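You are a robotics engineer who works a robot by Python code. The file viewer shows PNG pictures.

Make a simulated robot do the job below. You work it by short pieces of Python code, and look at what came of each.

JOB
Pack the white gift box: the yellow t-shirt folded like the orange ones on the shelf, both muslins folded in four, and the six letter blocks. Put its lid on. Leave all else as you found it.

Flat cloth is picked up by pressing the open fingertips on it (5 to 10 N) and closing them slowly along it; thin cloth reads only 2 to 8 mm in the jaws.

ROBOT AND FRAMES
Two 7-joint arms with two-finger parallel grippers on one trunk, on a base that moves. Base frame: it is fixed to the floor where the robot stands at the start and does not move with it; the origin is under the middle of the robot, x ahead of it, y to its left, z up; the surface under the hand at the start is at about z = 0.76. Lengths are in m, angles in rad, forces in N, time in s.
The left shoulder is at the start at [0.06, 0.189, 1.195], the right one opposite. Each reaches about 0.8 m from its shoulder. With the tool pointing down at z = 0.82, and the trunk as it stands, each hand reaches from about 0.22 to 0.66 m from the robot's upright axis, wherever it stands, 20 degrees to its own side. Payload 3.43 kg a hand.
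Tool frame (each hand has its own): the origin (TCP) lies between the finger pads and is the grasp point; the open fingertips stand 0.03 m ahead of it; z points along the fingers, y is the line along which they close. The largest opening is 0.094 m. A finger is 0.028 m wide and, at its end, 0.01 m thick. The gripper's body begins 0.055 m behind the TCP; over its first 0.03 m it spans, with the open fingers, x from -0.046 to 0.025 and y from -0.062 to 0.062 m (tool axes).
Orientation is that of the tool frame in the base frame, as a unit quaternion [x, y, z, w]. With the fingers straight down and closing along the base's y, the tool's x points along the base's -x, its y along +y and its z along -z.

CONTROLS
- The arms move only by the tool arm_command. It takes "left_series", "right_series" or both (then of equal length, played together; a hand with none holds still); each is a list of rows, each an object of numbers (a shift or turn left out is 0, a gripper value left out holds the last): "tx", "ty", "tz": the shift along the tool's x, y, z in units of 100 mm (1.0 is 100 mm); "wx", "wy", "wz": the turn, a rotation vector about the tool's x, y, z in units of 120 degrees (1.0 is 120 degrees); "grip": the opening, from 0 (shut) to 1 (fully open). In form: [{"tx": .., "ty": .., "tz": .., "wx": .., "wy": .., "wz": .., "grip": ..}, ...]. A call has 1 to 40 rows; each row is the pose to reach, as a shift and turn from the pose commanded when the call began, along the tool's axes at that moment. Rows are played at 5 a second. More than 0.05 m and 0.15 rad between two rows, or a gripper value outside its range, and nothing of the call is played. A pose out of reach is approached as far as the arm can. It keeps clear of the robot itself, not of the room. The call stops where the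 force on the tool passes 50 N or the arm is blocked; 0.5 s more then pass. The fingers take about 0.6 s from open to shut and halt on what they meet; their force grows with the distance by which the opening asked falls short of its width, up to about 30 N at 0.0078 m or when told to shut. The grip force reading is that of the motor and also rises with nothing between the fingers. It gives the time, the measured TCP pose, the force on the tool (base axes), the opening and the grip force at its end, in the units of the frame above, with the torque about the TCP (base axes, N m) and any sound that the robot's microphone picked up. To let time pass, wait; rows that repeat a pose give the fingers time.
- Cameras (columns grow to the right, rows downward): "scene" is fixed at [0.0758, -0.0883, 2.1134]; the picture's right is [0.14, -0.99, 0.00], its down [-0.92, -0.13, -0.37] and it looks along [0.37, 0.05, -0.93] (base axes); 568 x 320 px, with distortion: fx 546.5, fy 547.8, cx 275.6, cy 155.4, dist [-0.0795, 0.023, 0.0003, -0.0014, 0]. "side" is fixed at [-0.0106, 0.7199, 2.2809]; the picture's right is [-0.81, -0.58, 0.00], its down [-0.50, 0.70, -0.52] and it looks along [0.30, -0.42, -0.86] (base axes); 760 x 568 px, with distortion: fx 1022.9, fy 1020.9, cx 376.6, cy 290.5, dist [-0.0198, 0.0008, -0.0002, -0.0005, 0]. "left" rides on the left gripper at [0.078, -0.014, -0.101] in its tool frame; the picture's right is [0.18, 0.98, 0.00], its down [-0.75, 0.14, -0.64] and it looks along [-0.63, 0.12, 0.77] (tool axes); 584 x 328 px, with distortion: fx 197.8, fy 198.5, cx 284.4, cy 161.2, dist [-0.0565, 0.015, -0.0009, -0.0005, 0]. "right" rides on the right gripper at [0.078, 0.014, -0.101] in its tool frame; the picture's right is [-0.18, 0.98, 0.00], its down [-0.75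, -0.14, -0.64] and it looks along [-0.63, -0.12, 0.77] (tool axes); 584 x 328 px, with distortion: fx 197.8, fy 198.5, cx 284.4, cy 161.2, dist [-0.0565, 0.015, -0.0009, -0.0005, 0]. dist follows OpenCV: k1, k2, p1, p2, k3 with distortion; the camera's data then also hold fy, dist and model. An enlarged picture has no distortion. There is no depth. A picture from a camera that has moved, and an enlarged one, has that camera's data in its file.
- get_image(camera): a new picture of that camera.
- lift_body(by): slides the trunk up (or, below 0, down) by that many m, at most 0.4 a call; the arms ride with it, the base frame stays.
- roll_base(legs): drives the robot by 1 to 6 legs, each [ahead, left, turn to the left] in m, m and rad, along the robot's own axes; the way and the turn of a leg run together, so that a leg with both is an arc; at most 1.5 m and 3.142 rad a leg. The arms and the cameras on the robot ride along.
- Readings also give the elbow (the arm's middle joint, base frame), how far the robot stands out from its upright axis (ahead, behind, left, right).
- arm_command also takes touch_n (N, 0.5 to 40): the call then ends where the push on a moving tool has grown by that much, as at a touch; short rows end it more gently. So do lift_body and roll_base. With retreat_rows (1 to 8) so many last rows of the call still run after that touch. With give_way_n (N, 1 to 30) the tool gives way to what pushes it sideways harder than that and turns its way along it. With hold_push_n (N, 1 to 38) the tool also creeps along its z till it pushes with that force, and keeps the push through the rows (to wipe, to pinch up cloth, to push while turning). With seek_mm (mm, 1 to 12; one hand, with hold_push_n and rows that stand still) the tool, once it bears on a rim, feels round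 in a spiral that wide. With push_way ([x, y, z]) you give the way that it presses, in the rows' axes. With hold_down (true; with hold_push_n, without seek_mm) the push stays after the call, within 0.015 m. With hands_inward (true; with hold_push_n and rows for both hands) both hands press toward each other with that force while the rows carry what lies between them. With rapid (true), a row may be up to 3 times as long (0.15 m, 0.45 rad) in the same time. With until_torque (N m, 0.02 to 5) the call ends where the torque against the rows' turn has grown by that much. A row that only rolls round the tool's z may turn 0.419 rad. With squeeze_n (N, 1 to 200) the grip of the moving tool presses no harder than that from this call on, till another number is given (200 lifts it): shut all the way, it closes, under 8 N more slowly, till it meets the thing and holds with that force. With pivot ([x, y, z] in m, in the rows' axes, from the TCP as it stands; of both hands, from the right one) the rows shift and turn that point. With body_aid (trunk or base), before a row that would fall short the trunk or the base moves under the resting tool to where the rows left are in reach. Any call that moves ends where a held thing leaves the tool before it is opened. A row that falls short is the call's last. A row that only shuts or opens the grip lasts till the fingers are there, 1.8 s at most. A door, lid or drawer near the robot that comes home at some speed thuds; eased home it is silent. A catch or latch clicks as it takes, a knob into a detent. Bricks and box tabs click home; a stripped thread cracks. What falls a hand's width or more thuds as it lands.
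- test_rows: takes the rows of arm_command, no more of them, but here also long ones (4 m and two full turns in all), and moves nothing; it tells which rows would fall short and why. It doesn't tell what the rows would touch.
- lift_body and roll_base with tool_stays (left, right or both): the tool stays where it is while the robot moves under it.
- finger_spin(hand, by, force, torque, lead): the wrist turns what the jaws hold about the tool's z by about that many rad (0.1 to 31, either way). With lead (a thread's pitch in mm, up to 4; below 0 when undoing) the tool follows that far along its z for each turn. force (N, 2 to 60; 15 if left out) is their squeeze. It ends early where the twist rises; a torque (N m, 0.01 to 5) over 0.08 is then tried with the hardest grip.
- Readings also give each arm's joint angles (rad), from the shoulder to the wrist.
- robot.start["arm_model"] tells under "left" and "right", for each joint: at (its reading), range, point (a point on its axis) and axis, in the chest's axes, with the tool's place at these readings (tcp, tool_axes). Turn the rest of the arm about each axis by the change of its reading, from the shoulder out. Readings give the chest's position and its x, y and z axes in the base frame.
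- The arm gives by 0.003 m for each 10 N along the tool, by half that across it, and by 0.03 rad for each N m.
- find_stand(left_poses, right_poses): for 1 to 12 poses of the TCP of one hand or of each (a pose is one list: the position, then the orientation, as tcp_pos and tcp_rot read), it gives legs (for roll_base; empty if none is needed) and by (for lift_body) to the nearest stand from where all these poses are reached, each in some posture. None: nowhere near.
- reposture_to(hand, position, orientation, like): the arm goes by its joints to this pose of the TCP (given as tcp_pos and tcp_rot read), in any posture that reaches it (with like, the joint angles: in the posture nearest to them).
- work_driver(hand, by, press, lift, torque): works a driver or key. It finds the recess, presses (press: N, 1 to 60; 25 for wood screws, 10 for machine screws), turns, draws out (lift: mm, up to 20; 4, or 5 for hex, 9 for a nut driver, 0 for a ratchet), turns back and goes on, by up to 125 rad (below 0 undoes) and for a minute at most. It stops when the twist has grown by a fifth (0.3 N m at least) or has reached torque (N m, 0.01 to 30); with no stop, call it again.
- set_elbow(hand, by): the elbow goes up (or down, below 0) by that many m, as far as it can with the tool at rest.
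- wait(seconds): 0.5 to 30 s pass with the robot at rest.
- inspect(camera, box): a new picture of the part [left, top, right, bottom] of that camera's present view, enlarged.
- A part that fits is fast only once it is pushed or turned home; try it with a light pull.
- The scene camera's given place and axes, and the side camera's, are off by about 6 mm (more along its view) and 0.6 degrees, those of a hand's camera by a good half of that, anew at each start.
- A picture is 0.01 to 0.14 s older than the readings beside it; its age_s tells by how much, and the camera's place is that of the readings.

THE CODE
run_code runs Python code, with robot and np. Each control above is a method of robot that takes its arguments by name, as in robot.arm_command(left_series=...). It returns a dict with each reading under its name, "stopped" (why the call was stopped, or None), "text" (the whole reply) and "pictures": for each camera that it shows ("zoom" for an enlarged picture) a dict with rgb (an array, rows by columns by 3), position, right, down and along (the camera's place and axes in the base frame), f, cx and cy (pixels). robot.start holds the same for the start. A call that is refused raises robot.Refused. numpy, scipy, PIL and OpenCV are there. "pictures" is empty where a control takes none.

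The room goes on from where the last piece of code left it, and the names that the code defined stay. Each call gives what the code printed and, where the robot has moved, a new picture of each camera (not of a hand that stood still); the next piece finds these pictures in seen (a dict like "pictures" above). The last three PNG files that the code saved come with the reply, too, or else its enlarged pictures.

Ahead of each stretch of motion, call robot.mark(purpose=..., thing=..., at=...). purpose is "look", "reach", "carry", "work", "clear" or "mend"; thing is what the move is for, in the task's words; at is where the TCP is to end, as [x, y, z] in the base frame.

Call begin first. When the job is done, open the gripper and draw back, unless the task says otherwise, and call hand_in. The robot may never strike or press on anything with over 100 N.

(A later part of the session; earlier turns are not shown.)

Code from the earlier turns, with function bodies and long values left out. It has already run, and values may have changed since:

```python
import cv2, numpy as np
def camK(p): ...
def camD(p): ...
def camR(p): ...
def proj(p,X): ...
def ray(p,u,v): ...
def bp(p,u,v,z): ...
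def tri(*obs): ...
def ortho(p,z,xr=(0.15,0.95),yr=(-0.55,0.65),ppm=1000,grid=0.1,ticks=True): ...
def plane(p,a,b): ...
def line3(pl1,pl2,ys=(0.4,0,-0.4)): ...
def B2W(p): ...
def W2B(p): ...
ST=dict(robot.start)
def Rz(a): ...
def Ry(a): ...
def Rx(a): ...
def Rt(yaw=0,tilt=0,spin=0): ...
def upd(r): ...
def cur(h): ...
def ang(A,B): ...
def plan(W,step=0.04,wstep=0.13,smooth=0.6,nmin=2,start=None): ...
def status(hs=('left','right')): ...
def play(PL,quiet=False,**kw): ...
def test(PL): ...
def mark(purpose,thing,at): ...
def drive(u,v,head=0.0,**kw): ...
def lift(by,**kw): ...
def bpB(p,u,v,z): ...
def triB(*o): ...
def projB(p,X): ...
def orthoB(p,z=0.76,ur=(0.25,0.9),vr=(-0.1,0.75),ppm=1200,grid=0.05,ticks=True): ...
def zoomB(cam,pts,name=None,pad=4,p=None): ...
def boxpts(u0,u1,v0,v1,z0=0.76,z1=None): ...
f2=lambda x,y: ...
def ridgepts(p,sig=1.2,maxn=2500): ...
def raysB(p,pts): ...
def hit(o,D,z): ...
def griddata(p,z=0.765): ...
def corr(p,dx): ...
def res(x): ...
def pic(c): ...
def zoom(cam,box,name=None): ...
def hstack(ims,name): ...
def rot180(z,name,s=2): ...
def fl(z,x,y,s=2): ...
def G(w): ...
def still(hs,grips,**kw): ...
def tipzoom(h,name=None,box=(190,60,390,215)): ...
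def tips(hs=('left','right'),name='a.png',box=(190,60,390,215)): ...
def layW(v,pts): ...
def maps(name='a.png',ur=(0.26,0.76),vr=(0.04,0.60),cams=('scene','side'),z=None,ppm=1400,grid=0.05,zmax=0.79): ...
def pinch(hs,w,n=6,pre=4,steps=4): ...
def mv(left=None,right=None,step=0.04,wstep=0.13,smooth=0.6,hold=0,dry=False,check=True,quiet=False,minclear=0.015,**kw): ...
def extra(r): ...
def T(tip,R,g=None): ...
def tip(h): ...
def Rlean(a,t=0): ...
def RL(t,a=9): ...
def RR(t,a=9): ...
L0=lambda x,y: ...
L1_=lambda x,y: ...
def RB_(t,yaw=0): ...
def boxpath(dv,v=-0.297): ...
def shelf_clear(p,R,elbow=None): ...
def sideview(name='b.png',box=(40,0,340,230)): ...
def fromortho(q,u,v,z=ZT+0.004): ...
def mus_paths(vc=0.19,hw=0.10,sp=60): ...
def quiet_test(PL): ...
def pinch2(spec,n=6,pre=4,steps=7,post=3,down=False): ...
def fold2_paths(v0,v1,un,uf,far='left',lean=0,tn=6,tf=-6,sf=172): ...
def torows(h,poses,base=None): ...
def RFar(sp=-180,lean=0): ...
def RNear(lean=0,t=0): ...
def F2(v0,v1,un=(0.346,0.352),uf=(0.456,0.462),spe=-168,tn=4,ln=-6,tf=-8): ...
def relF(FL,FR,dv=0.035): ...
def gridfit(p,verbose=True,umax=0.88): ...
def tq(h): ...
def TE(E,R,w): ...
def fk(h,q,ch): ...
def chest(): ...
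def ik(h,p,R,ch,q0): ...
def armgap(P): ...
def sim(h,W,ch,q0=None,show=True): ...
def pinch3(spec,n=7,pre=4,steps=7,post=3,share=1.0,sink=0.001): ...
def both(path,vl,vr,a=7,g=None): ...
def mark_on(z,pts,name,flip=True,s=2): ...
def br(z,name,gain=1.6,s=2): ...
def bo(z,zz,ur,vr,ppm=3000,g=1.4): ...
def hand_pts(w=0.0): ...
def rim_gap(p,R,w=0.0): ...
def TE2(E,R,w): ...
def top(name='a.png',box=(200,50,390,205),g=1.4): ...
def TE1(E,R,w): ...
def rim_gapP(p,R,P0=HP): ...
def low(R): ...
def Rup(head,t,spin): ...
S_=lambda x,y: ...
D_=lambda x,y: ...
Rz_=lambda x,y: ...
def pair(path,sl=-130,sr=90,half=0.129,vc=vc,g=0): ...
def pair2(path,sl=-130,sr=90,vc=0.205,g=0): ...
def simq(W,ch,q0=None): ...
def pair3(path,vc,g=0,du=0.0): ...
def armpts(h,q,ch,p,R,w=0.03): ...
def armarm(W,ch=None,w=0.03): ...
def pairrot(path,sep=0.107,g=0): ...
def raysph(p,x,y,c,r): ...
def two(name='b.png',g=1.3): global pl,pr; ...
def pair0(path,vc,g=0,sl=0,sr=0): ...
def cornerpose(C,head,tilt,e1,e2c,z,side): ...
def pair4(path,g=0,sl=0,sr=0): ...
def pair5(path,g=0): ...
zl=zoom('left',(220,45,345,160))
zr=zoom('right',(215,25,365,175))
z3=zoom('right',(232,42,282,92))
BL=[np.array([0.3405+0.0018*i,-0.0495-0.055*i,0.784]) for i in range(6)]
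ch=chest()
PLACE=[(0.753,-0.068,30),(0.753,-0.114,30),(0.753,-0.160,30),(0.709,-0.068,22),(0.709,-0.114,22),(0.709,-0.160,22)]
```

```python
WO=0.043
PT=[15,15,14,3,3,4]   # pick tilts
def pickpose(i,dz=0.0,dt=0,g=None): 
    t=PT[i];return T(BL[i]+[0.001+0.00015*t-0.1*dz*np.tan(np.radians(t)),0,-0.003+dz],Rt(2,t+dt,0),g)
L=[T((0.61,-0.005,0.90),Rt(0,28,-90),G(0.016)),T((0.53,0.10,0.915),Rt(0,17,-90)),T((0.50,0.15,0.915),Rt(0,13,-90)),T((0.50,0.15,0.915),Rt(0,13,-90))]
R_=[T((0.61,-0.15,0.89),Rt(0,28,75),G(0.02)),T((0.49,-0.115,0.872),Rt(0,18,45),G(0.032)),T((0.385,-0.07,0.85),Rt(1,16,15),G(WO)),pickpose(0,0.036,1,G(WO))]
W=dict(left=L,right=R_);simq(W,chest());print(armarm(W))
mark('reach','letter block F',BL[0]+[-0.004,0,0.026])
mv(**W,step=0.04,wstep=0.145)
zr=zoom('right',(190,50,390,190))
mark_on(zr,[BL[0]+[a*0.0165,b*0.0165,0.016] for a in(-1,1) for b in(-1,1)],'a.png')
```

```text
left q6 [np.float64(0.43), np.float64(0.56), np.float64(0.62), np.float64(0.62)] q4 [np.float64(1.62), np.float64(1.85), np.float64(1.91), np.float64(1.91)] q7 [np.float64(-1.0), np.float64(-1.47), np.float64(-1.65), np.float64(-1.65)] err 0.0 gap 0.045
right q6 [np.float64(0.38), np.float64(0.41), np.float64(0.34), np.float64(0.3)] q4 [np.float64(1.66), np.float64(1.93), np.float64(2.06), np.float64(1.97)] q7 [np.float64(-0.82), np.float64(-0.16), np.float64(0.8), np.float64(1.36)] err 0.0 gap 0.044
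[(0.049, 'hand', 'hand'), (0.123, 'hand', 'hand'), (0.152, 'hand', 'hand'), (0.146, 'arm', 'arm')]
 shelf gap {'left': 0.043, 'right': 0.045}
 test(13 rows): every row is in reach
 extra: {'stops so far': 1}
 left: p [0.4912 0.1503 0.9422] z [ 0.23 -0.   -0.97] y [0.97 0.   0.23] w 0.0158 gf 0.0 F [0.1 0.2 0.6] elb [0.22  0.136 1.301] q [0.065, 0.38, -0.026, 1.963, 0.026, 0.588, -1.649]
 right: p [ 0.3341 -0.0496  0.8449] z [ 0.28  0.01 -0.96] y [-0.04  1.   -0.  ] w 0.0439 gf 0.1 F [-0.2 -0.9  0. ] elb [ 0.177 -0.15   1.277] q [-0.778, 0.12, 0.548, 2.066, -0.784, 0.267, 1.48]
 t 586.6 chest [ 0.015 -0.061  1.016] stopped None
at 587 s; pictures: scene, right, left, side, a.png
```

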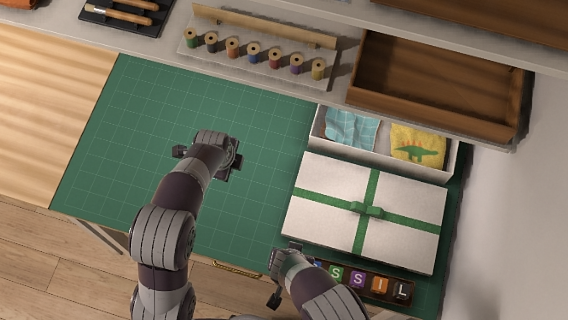

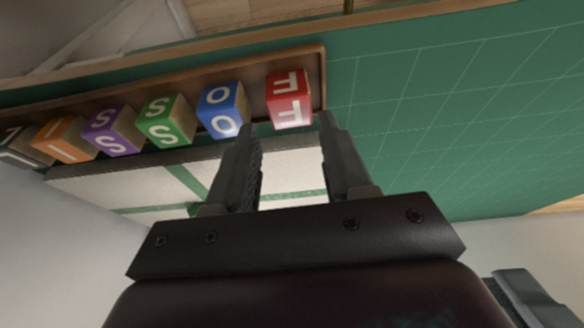

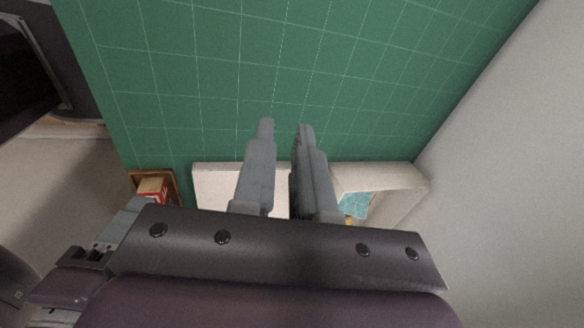

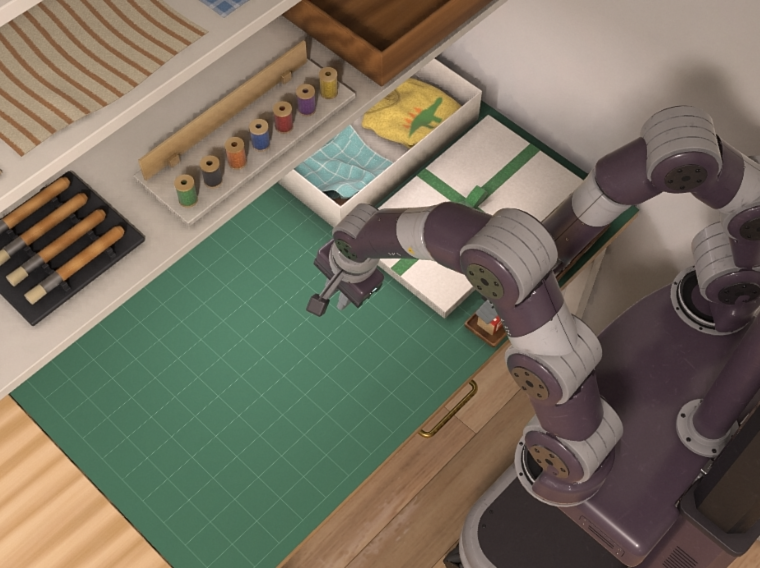

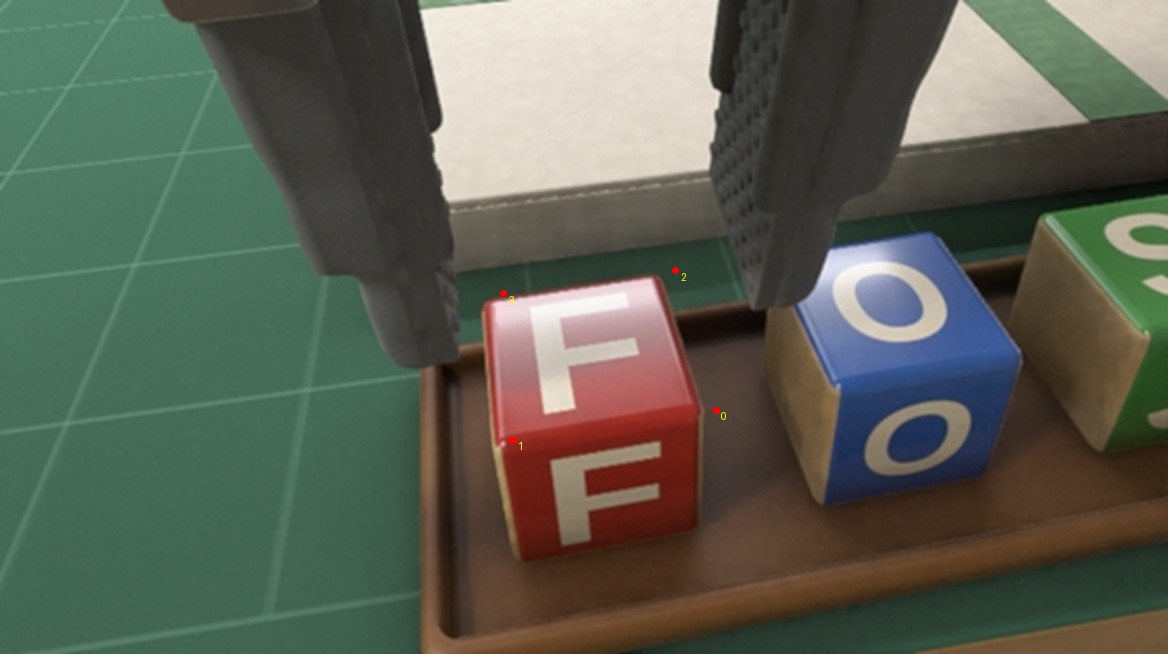

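```python
print(BL,PT,WO,PLACE)
status()
```

```text
[array([ 0.3405, -0.0495,  0.784 ]), array([ 0.3423, -0.1045,  0.784 ]), array([ 0.3441, -0.1595,  0.784 ]), array([ 0.3459, -0.2145,  0.784 ]), array([ 0.3477, -0.2695,  0.784 ]), array([ 0.3495, -0.3245,  0.784 ])] [15, 15, 14, 3, 3, 4] 0.043 [(0.753, -0.068, 30), (0.753, -0.114, 30), (0.753, -0.16, 30), (0.709, -0.068, 22), (0.709, -0.114, 22), (0.709, -0.16, 22)]
 left: p [0.4912 0.1503 0.9422] z [ 0.23 -0.   -0.97] y [0.97 0.   0.23] w 0.0158 gf 0.0 F [0.1 0.2 0.6] elb [0.22  0.136 1.301] q [0.065, 0.38, -0.026, 1.963, 0.026, 0.588, -1.649]
 right: p [ 0.3341 -0.0496  0.8449] z [ 0.28  0.01 -0.96] y [-0.04  1.   -0.  ] w 0.0439 gf 0.1 F [-0.2 -0.9  0. ] elb [ 0.177 -0.15   1.277] q [-0.778, 0.12, 0.548, 2.066, -0.784, 0.267, 1.48]
 t 586.6 chest [ 0.015 -0.061  1.016] stopped None
at 587 s; pictures: none, as the robot has not moved
```

```python
from PIL import Image
ims={c:robot.get_image(camera=c)['pictures'][c] for c in ('scene','side','right')}
for c in ims: Image.fromarray(ims[c]['rgb']).save(f'{c}_now.png')
```

```text
at 587 s; pictures: scene_now.png, side_now.png, right_now.png
```

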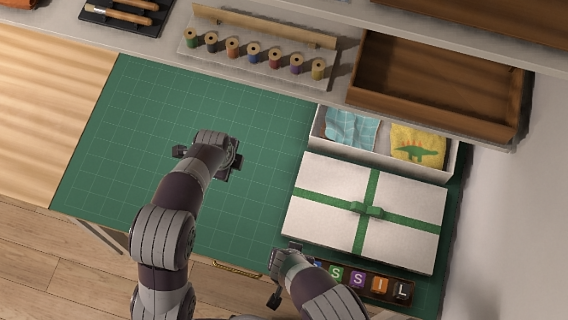

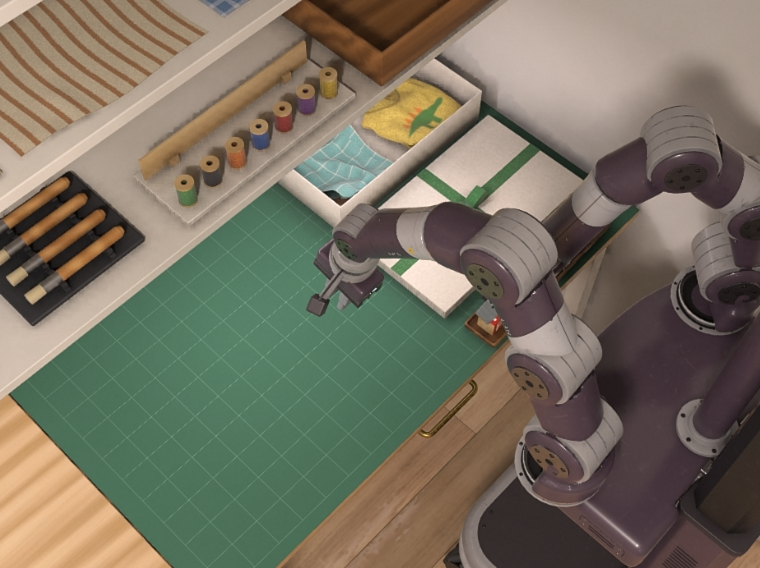

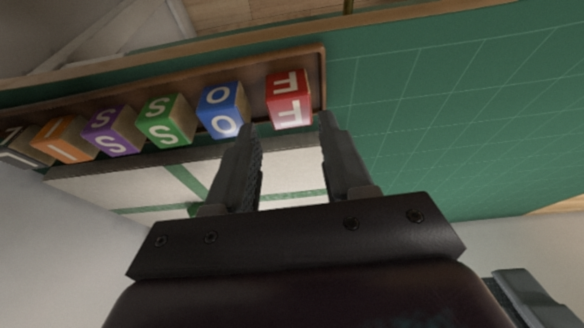

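```python
zr=zoom('right',[150,20,370,160])
print(zr['rgb'].shape)
p,R=cur('right')
pts=[]
for i in (0,1,2):
    c=BL[i]+[-0.001,0.003,0]
    for du,dv in((-1,-1),(-1,1),(1,1),(1,-1)):
        pts.append(c+Rz(2)@np.array([du*0.0165,dv*0.0165,0.0165]))
mark_on(zr,pts,'a.png')
```

```text
(327, 584, 3)
at 587 s; pictures: a.png
```

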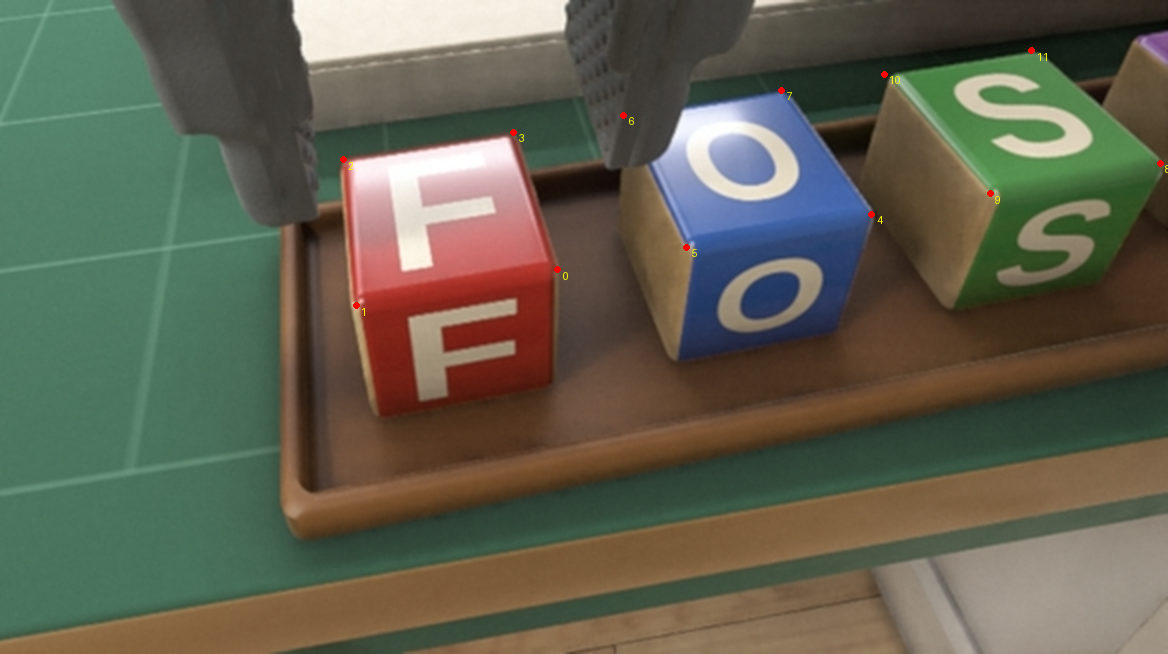

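```python
BL=[b+np.array([-0.001,0.003,0]) for b in BL]
for zz in(0.772,0.776,0.78):
    print(zz,[bpB(*fl(zr,x,y),zz).round(4) for x,y in((280,380),(298,380),(283,505),(300,495),(800,432),(800,440))])
print('floor',[bpB(*fl(zr,x,y),0.7675).round(4) for x,y in((318,380),(378,415),(550,383))],'mat',[bpB(*fl(zr,x,y),0.7645).round(4) for x,y in((298,538),(800,466))])
PLACE=[(0.753,-0.059,30),(0.753,-0.110,30),(0.753,-0.161,30),(0.707,-0.059,21),(0.707,-0.110,21),(0.707,-0.161,21)]
def carry(i,zp=0.799):
    u,v,t=PLACE[i];b=BL[i];t0=PT[i]
    f=lambda a:b[1]+(v-b[1])*a
    return [T([b[0]+0.004,b[1],0.835],Rt(2,t0+1,0)),T([0.47,f(0.45),0.868],Rt(1,20,0)),T([0.59,f(0.9),0.884],Rt(0,29,0)),T([0.66,v,0.884],Rt(0,37,0)),
            T([min(0.705,u-0.015),v,0.868],Rt(0,37,0)),T([u-0.004,v,0.83],Rt(0,t+5,0)),T([u,v,zp],Rt(0,t,0))]
ch=chest()
for i in range(6):
    W=[pickpose(i)]+carry(i)
    print(i,[rim_gap(w[0],w[1],0.033) for w in W]);simq({'right':W},ch)
```

```text
0.772 [array([ 0.3305, -0.0135,  0.772 ]), array([ 0.33  , -0.0168,  0.772 ]), array([ 0.3081, -0.0147,  0.772 ]), array([ 0.3092, -0.0174,  0.772 ]), array([ 0.3058, -0.1015,  0.772 ]), array([ 0.3045, -0.1009,  0.772 ])]
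0.776 [array([ 0.3279, -0.0142,  0.776 ]), array([ 0.3273, -0.0174,  0.776 ]), array([ 0.306 , -0.0154,  0.776 ]), array([ 0.3071, -0.0181,  0.776 ]), array([ 0.3038, -0.0999,  0.776 ]), array([ 0.3026, -0.0993,  0.776 ])]
0.78 [array([ 0.3252, -0.015 ,  0.78  ]), array([ 0.3247, -0.0181,  0.78  ]), array([ 0.304 , -0.0161,  0.78  ]), array([ 0.3051, -0.0187,  0.78  ]), array([ 0.3018, -0.0983,  0.78  ]), array([ 0.3006, -0.0977,  0.78  ])]
floor [array([ 0.3323, -0.0198,  0.7675]), array([ 0.3235, -0.0306,  0.7675]), array([ 0.3243, -0.0625,  0.7675])] mat [array([ 0.3062, -0.016 ,  0.7645]), array([ 0.3039, -0.1019,  0.7645])]
0 [0.2867, 0.2931, 0.1697, 0.0669, 0.0307, 0.0252, 0.0158, 0.012]
right q6 [np.float64(0.22), np.float64(0.32), np.float64(0.43), np.float64(0.45), np.float64(0.4), np.float64(0.46), np.float64(0.63), np.float64(0.93)] q4 [np.float64(1.94), np.float64(2.07), np.float64(1.79), np.float64(1.49), np.float64(1.29), np.float64(1.09), np.float64(0.74), np.float64(0.34)] q7 [np.float64(1.58), np.float64(1.32), np.float64(0.91), np.float64(0.86), np.float64(0.95), np.float64(0.77), np.float64(0.55), np.float64(0.41)] err 0.0008 gap 0.028
1 [0.2849, 0.2913, 0.1697, 0.0669, 0.0307, 0.0374, 0.0416, 0.0196]
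right q6 [np.float64(0.17), np.float64(0.24), np.float64(0.36), np.float64(0.37), np.float64(0.31), np.float64(0.37), np.float64(0.52), np.float64(0.7)] q4 [np.float64(1.98), np.float64(2.17), np.float64(1.89), np.float64(1.58), np.float64(1.37), np.float64(1.18), np.float64(0.87), np.float64(0.67)] q7 [np.float64(1.53), np.float64(1.23), np.float64(0.76), np.float64(0.73), np.float64(0.86), np.float64(0.67), np.float64(0.47), np.float64(0.36)] err 0.0 gap 0.027
2 [0.2816, 0.2895, 0.1697, 0.0669, 0.0307, 0.0374, 0.0416, 0.0196]
right q6 [np.float64(0.1), np.float64(0.15), np.float64(0.27), np.float64(0.29), np.float64(0.22), np.float64(0.3), np.float64(0.44), np.float64(0.6)] q4 [np.float64(2.05), np.float64(2.33), np.float64(2.05), np.float64(1.72), np.float64(1.51), np.float64(1.31), np.float64(1.01), np.float64(0.83)] q7 [np.float64(1.38), np.float64(1.05), np.float64(0.57), np.float64(0.56), np.float64(0.71), np.float64(0.51), np.float64(0.33), np.float64(0.25)] err 0.0 gap 0.026
3 [0.2635, 0.2729, 0.1697, 0.0669, 0.0307, 0.0252, 0.0163, 0.0128]
right q6 [np.float64(0.22), np.float64(0.38), np.float64(0.33), np.float64(0.44), np.float64(0.41), np.float64(0.44), np.float64(0.74), np.float64(0.91)] q4 [np.float64(2.14), np.float64(2.18), np.float64(1.87), np.float64(1.43), np.float64(1.2), np.float64(1.07), np.float64(0.8), np.float64(0.6)] q7 [np.float64(0.14), np.float64(0.13), np.float64(0.59), np.float64(0.8), np.float64(0.92), np.float64(0.81), np.float64(0.48), np.float64(0.41)] err 0.0 gap 0.017
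4 [0.2617, 0.2711, 0.1697, 0.0669, 0.0307, 0.027, 0.0199, 0.0153]
right q6 [np.float64(0.23), np.float64(0.4), np.float64(0.3), np.float64(0.38), np.float64(0.34), np.float64(0.37), np.float64(0.66), np.float64(0.8)] q4 [np.float64(2.09), np.float64(2.14), np.float64(1.89), np.float64(1.47), np.float64(1.23), np.float64(1.1), np.float64(0.87), np.float64(0.71)] q7 [np.float64(-0.12), np.float64(-0.11), np.float64(0.3), np.float64(0.64), np.float64(0.79), np.float64(0.69), np.float64(0.38), np.float64(0.32)] err 0.0 gap 0.017
5 [0.2614, 0.2711, 0.1697, 0.0669, 0.0307, 0.027, 0.0199, 0.0153]
right q6 [np.float64(0.26), np.float64(0.42), np.float64(0.3), np.float64(0.33), np.float64(0.28), np.float64(0.32), np.float64(0.61), np.float64(0.75)] q4 [np.float64(2.01), np.float64(2.05), np.float64(1.87), np.float64(1.47), np.float64(1.24), np.float64(1.11), np.float64(0.89), np.float64(0.75)] q7 [np.float64(-0.38), np.float64(-0.36), np.float64(-0.04), np.float64(0.41), np.float64(0.58), np.float64(0.5), np.float64(0.26), np.float64(0.21)] err 0.0 gap 0.017
at 587 s; pictures: none, as the robot has not moved
```

```python
pk=pickpose(0,dz=0.002)
mark('reach','letter block F',pk[0])
r=mv(right=[pickpose(0,dz=0.022,g=G(WO)),pk],step=0.02,smooth=0.3)
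r=still(['right'],[G(0.026)]*2,squeeze_n=200)
print(tip('right'))
```

```text
shelf gap {'right': 0.298}
 test(3 rows): every row is in reach
 extra: {'stops so far': 1}
 right: p [ 0.3343 -0.0472  0.8119] z [ 0.26  0.01 -0.97] y [-0.03  1.    0.  ] w 0.0439 gf 0.0 F [-0.4 -0.6  0.1] elb [ 0.192 -0.136  1.254] q [-0.771, 0.154, 0.688, 1.96, -0.88, 0.223, 1.587]
 t 587.7 chest [ 0.015 -0.061  1.016] stopped None
 extra: {'left_mean force': [0.3, 0.05, 0.6], 'right_mean force': [-0.55, -0.62, -0.01], 'stops so far': 1}
 right: p [ 0.3348 -0.0466  0.8123] z [ 0.25  0.01 -0.97] y [-0.03  1.    0.  ] w 0.0329 gf 26.7 F [-0.5 -0.8 -0.2] elb [ 0.193 -0.135  1.254] q [-0.773, 0.161, 0.674, 1.965, -0.867, 0.225, 1.576]
 t 588.4 chest [ 0.015 -0.061  1.016] stopped None
[ 0.34245907 -0.04626067  0.78328576]
at 588 s; pictures: scene, right, side
```

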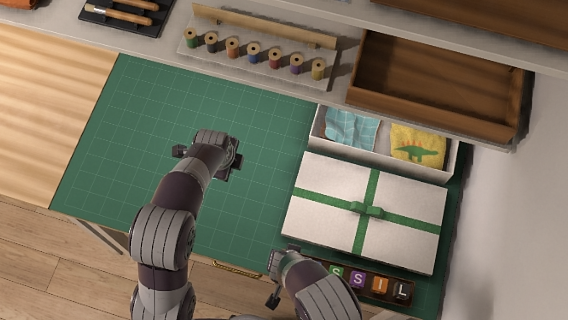

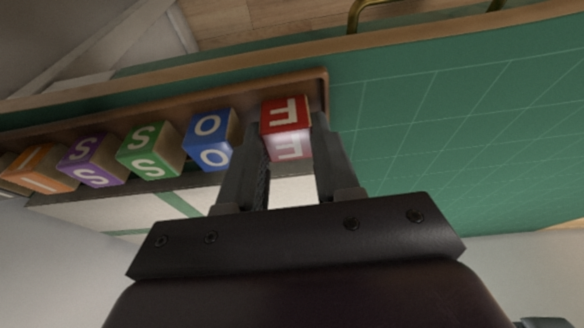

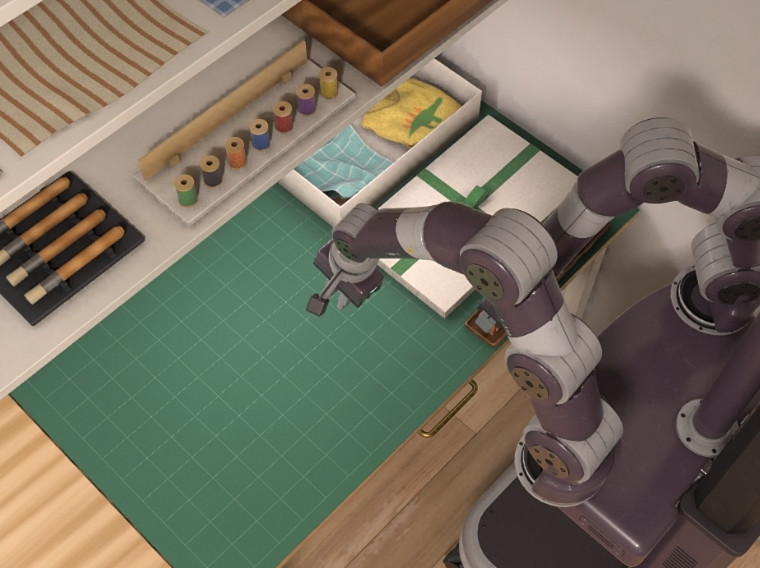

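```python
PLACE=[(0.750,-0.061,30),(0.750,-0.110,30),(0.750,-0.159,30),(0.705,-0.061,21),(0.705,-0.110,21),(0.705,-0.159,21)]
C=carry(0)
mark('carry','letter block F',C[-1][0])
r=mv(right=C[:-1],step=0.04,smooth=0.5)
print(tip('right'));two()
```

```text
shelf gap {'right': 0.026}
 test(13 rows): every row is in reach
 extra: {'stops so far': 1}
 right: p [ 0.729  -0.0618  0.8557] z [ 0.58 -0.   -0.82] y [ 0.  1. -0.] w 0.0329 gf 27.0 F [-0.5 -0.7  0. ] elb [ 0.362 -0.149  1.107] q [-0.342, 1.19, -0.026, 0.84, -0.365, 0.576, 0.593]
 t 591.5 chest [ 0.016 -0.061  1.016] stopped None
[ 0.74637241 -0.06191932  0.83124081]
at 591 s; pictures: scene, right, side, b.png
```

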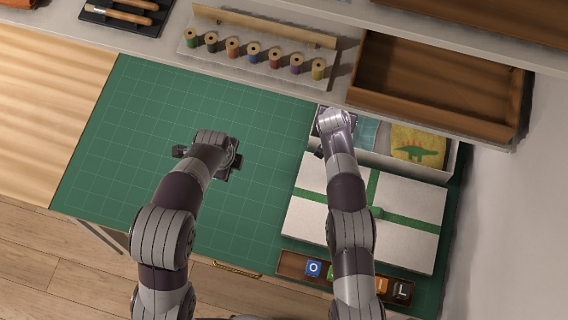

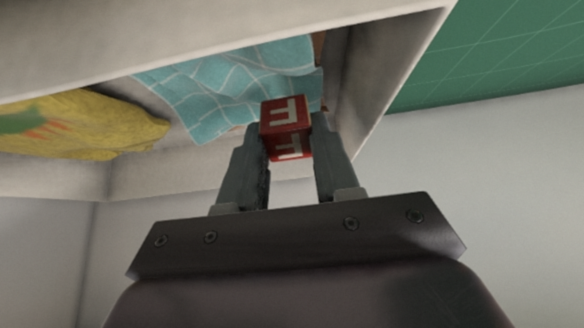

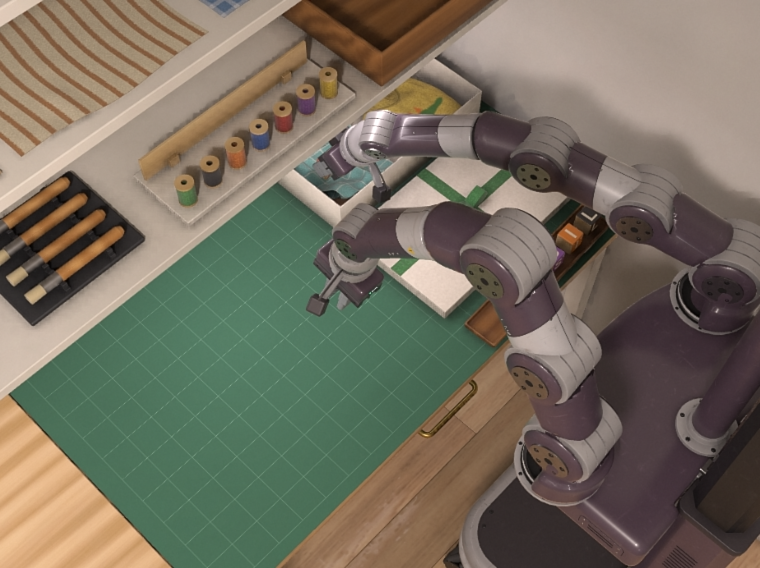

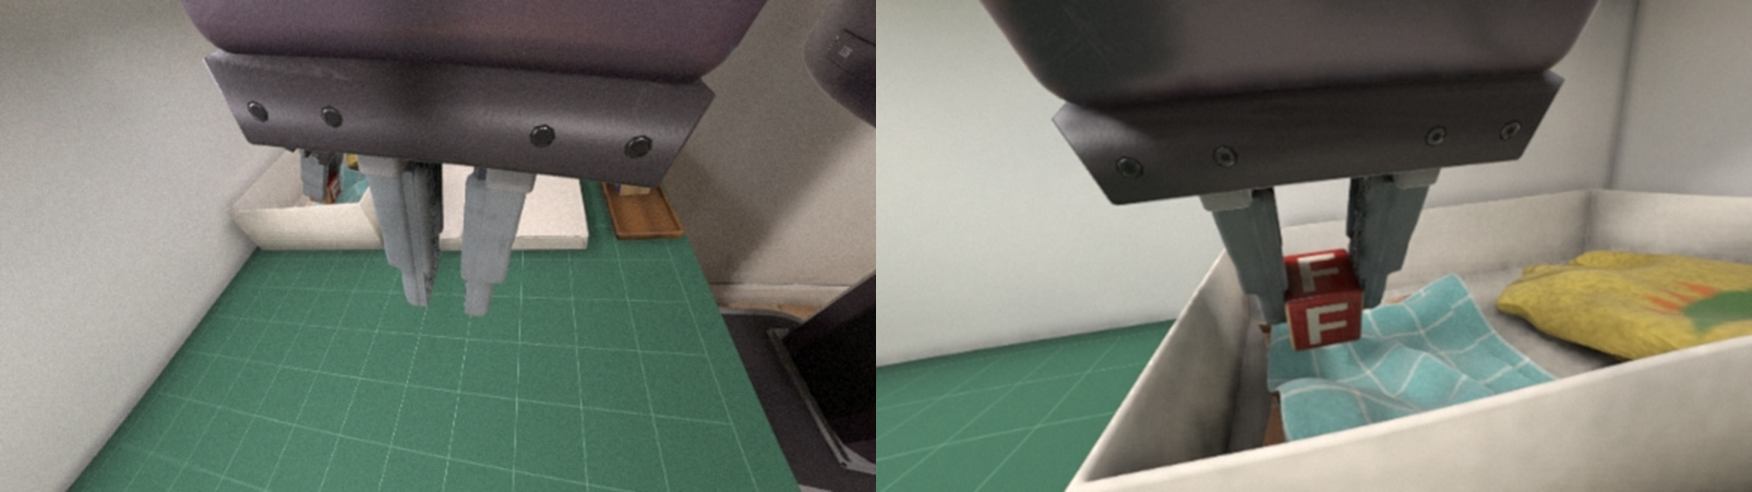

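```python
r=mv(right=[C[-1]],step=0.02,touch_n=3,hold=1)
print(tip('right'));z=zoom('right',[130,20,430,190]);br(z,'a.png',1.3)
```

```text
shelf gap {'right': 0.033}
 test(4 rows): every row is in reach
 extra: {'stops so far': 1}
 right: p [ 0.735  -0.0609  0.825 ] z [ 0.5   0.   -0.87] y [-0.  1. -0.] w 0.0329 gf 26.3 F [-0.6 -0.4 -0.4] elb [ 0.375 -0.148  1.049] q [-0.33, 1.428, -0.131, 0.564, -0.227, 0.792, 0.443]
 t 593.8 chest [ 0.016 -0.061  1.016] stopped None
[ 0.74996419 -0.06087639  0.79898228]
at 594 s; pictures: scene, right, side, a.png
```

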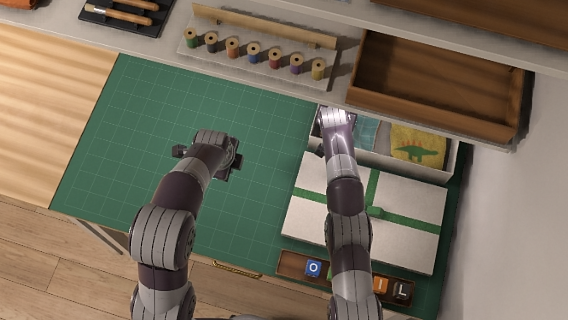

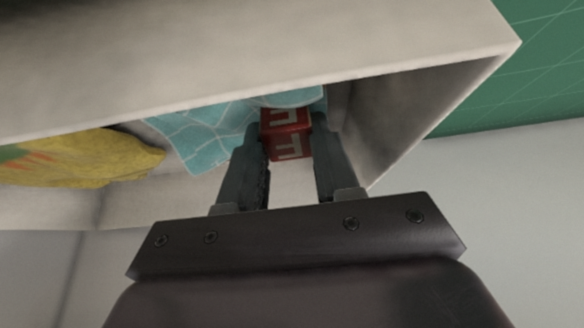

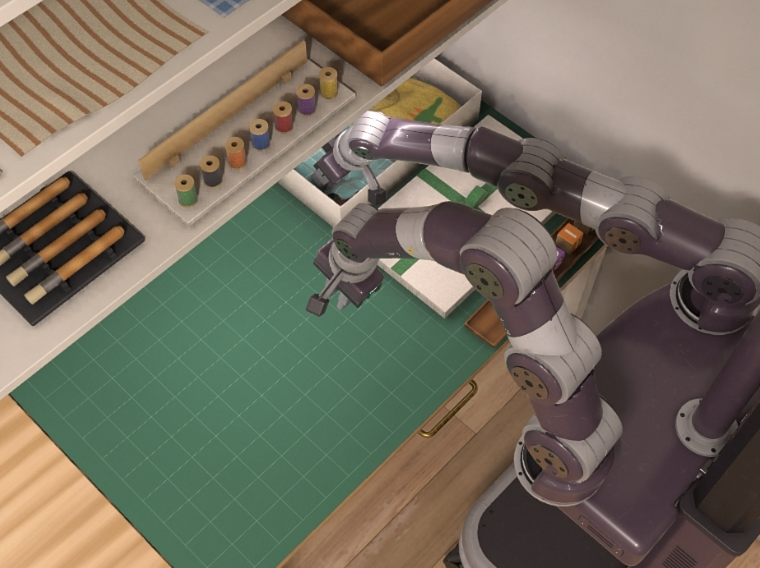

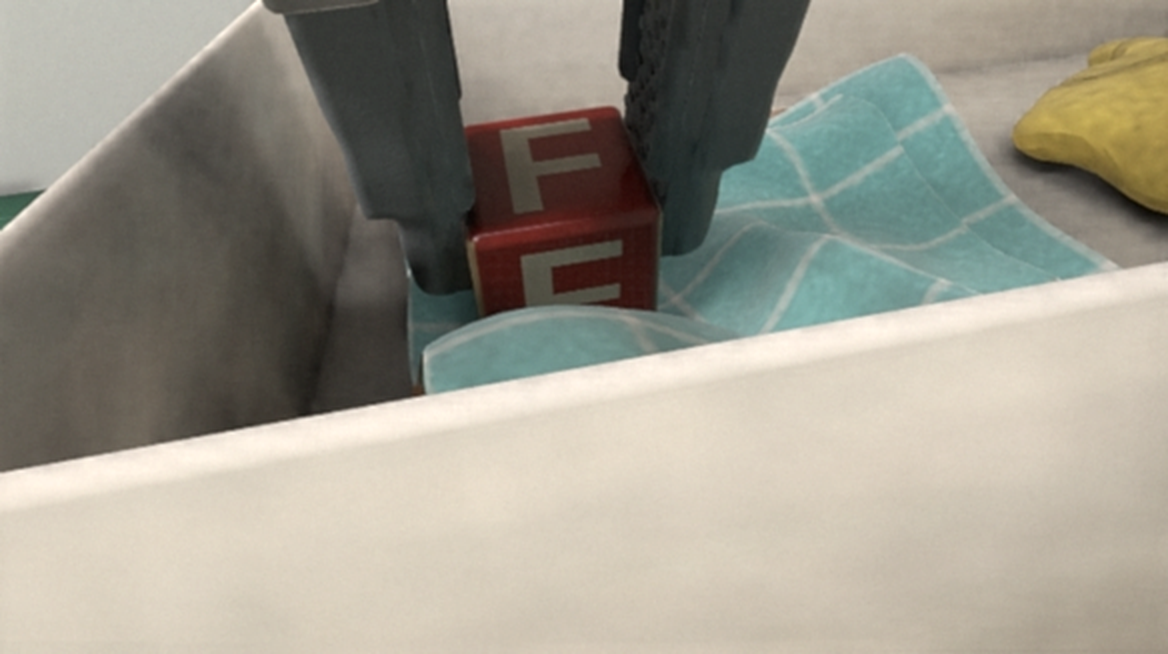

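```python
def back(i,j):
    u,v,t=PLACE[i];b=BL[j];f=lambda a:b[1]+(v-b[1])*a
    return [T([u-0.008,v,0.832],Rt(0,t+5,0),G(WO)),T([min(0.712,u-0.02),v,0.864],Rt(0,37,0)),T([0.66,v,0.872],Rt(0,37,0)),T([0.59,f(0.9),0.872],Rt(0,29,0)),
            T([0.47,f(0.45),0.858],Rt(1,20,0)),T([b[0]+0.004,b[1],0.836],Rt(2,PT[j]+1,0)),pickpose(j,dz=0.03)]
B=back(0,1);print([rim_gap(w[0],w[1],WO) for w in B]);simq({'right':B},chest())
mark('clear','letter block F',B[1][0])
r=still(['right'],[G(0.040)]*2)
mark('reach','letter block O',B[-1][0])
r=mv(right=B,step=0.04,smooth=0.5)
def chk(j,name='a.png'):
    z=zoom('right',[170,30,390,170]);pts=[]
    for i in (j,j+1):
        if i<6:
            for du,dv in((-1,-1),(-1,1),(1,1),(1,-1)): pts.append(BL[i]+Rz(2)@np.array([du*0.0165,dv*0.0165,0.0165]))
    mark_on(z,pts,name);return z
zr=chk(1)
zs=zoomB('side',boxpts((0.65,0.88),(-0.38,0.0),(0.78,0.85)) if False else [[0.65,0,0.77],[0.65,-0.25,0.85],[0.86,0,0.77],[0.86,-0.25,0.85]],'c.png')
```

```text
[0.0131, 0.0204, 0.0187, 0.0593, 0.1682, 0.2912, 0.2904]
right q6 [np.float64(0.58), np.float64(0.46), np.float64(0.37), np.float64(0.41), np.float64(0.36), np.float64(0.26), np.float64(0.22)] q4 [np.float64(0.84), np.float64(1.08), np.float64(1.3), np.float64(1.51), np.float64(1.87), np.float64(2.13), np.float64(2.06)] q7 [np.float64(0.59), np.float64(0.75), np.float64(1.0), np.float64(0.88), np.float64(0.87), np.float64(1.18), np.float64(1.25)] err 0.0 gap 0.029
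 extra: {'left_mean force': [0.26, 0.13, 0.68], 'right_mean force': [-0.53, -0.3, -0.25], 'stops so far': 1}
 right: p [ 0.7349 -0.0618  0.8248] z [ 0.5   0.   -0.87] y [-0.  1. -0.] w 0.0398 gf 0.1 F [-0.5 -0.4 -0.1] elb [ 0.375 -0.148  1.049] q [-0.33, 1.428, -0.131, 0.565, -0.225, 0.792, 0.442]
 t 594.6 chest [ 0.016 -0.061  1.016] stopped None
 shelf gap {'right': 0.028}
 test(13 rows): every row is in reach
 extra: {'stops so far': 1}
 right: p [ 0.336  -0.1013  0.8393] z [ 0.26  0.01 -0.97] y [-0.04  1.   -0.  ] w 0.043 gf 0.0 F [-0.3 -0.7 -0.1] elb [ 0.178 -0.177  1.279] q [-0.62, 0.026, 0.628, 2.129, -0.817, 0.199, 1.37]
 t 598.4 chest [ 0.015 -0.061  1.015] stopped None
at 598 s; pictures: scene, right, side, a.png, c.png
```

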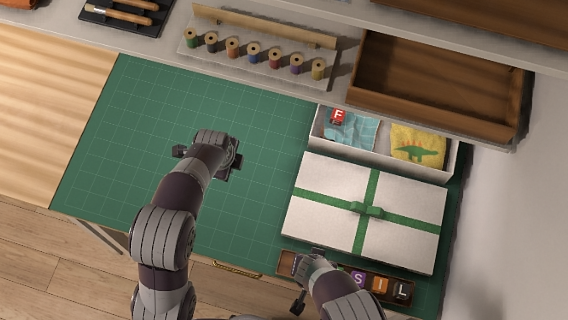

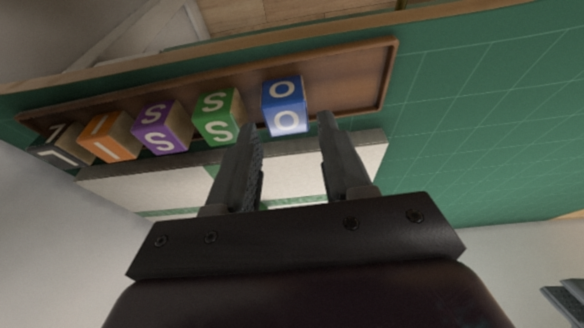

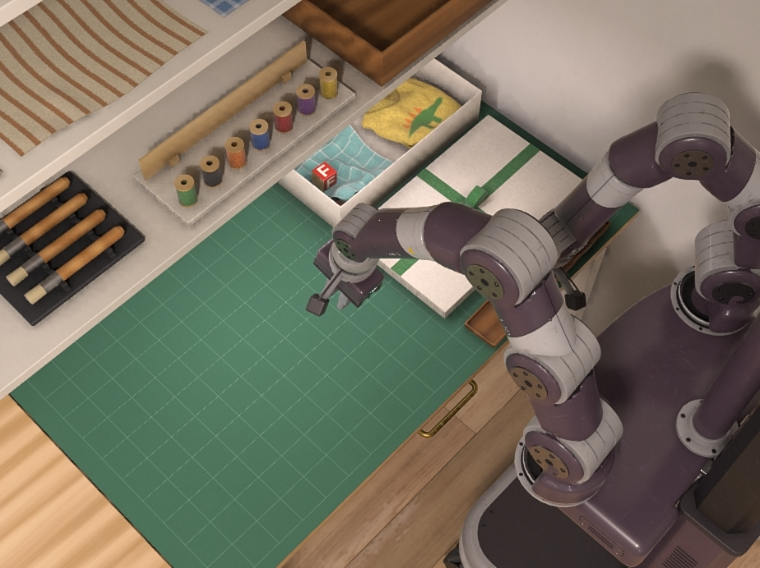

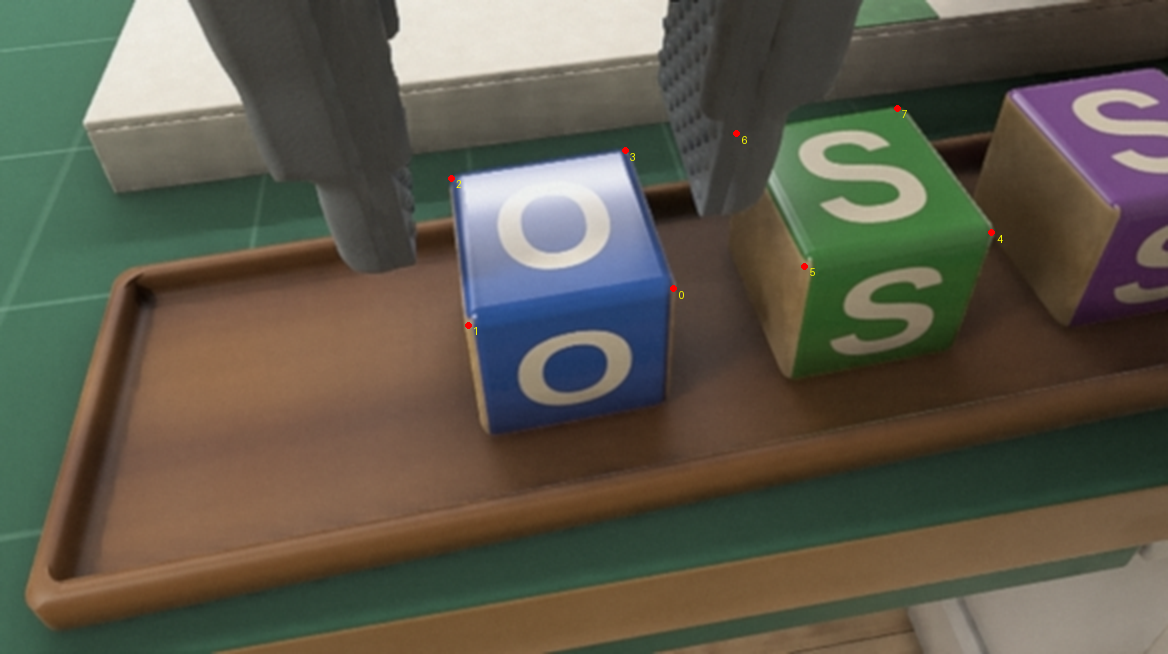

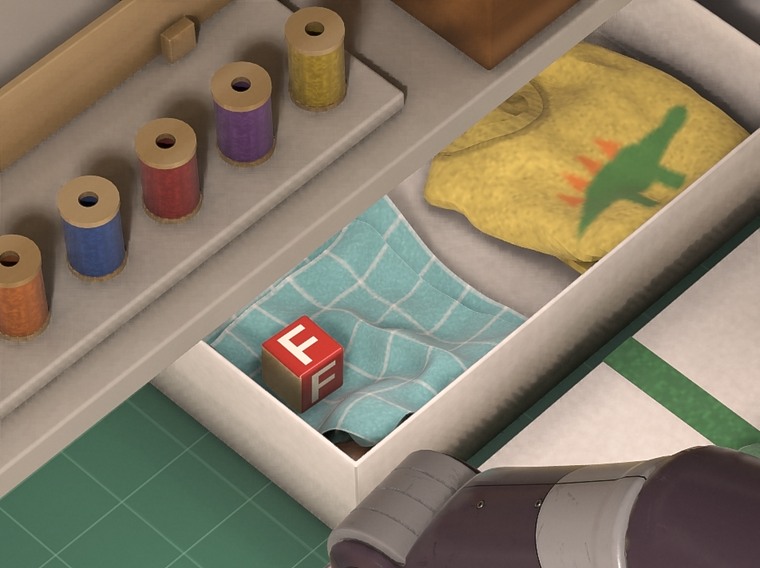

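```python
NM=['F','O','S (green)','S (purple)','I','L']
def grab(i):
    pk=pickpose(i,dz=0.002)
    r=mv(right=[pk],step=0.025,quiet=True)
    assert not r['stopped']
    r=still(['right'],[G(0.026)]*2)
    w=ST['right_gripper_width'];assert 0.031<w<0.035,w
def put(i,zp=0.798):
    C=carry(i,zp);mark('carry','letter block '+NM[i],C[-1][0])
    r=mv(right=C,step=0.04,smooth=0.45,hold=1)
    assert not r['stopped'];print(tip('right'))
    assert 0.031<ST['right_gripper_width']<0.035
def letgo(i,j):
    B=back(i,j);mark('clear','letter block '+NM[i],B[1][0])
    r=still(['right'],[G(0.040)]*2)
    mark('reach','letter block '+NM[j],B[-1][0])
    r=mv(right=B,step=0.04,smooth=0.5)
BOXZ=[[0.65,0,0.77],[0.65,-0.25,0.85],[0.86,0,0.77],[0.86,-0.25,0.85]]
grab(1);put(1)
z=zoom('right',[130,20,430,190]);br(z,'b.png',1.3)
F=W2B(ST['right_ft_force']);assert abs(F[2])<4
letgo(1,2);zr=chk(2);zs=zoomB('side',BOXZ,'c.png')
```

```text
shelf gap {'right': 0.244}
 test(3 rows): every row is in reach
 extra: {'stops so far': 1}
 extra: {'left_mean force': [0.31, 0.08, 0.69], 'right_mean force': [-0.3, -0.78, 0.36], 'stops so far': 1}
 right: p [ 0.3366 -0.1016  0.8124] z [ 0.26  0.02 -0.96] y [-0.04  1.    0.01] w 0.0329 gf 26.8 F [ 0.2 -0.9  2.3] elb [ 0.183 -0.174  1.255] q [-0.614, -0.044, 0.878, 1.977, -0.953, 0.171, 1.504]
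 t 600.1 chest [ 0.015 -0.061  1.016] stopped None
 shelf gap {'right': 0.027}
 test(15 rows): every row is in reach
 extra: {'stops so far': 1}
 right: p [ 0.7356 -0.1116  0.8229] z [ 0.5  -0.01 -0.87] y [ 0.01  1.   -0.  ] w 0.0329 gf 27.0 F [-0.1 -0.6 -0.2] elb [ 0.378 -0.174  1.081] q [-0.25, 1.3, -0.087, 0.778, -0.209, 0.648, 0.384]
 t 603.4 chest [ 0.016 -0.061  1.015] stopped None
[ 0.75059418 -0.1117661   0.79692092]
 extra: {'left_mean force': [0.46, 0.15, 0.58], 'right_mean force': [-0.23, -0.55, -0.05], 'stops so far': 1}
 right: p [ 0.7354 -0.1115  0.8227] z [ 0.5  -0.   -0.87] y [ 0.  1. -0.] w 0.0398 gf 0.0 F [-0.2 -0.5  0.1] elb [ 0.378 -0.174  1.081] q [-0.25, 1.3, -0.086, 0.778, -0.209, 0.649, 0.384]
 t 604.2 chest [ 0.016 -0.061  1.015] stopped None
 shelf gap {'right': 0.028}
 test(13 rows): every row is in reach
 extra: {'stops so far': 1}
 right: p [ 0.3385 -0.1566  0.8412] z [ 0.24  0.01 -0.97] y [-0.04  1.    0.  ] w 0.043 gf 0.1 F [-0.3 -0.8  0.1] elb [ 0.18  -0.205  1.287] q [-0.405, -0.003, 0.593, 2.234, -0.747, 0.122, 1.1]
 t 607.2 chest [ 0.015 -0.061  1.016] stopped None
at 607 s; pictures: scene, right, side, b.png, a.png, c.png
```

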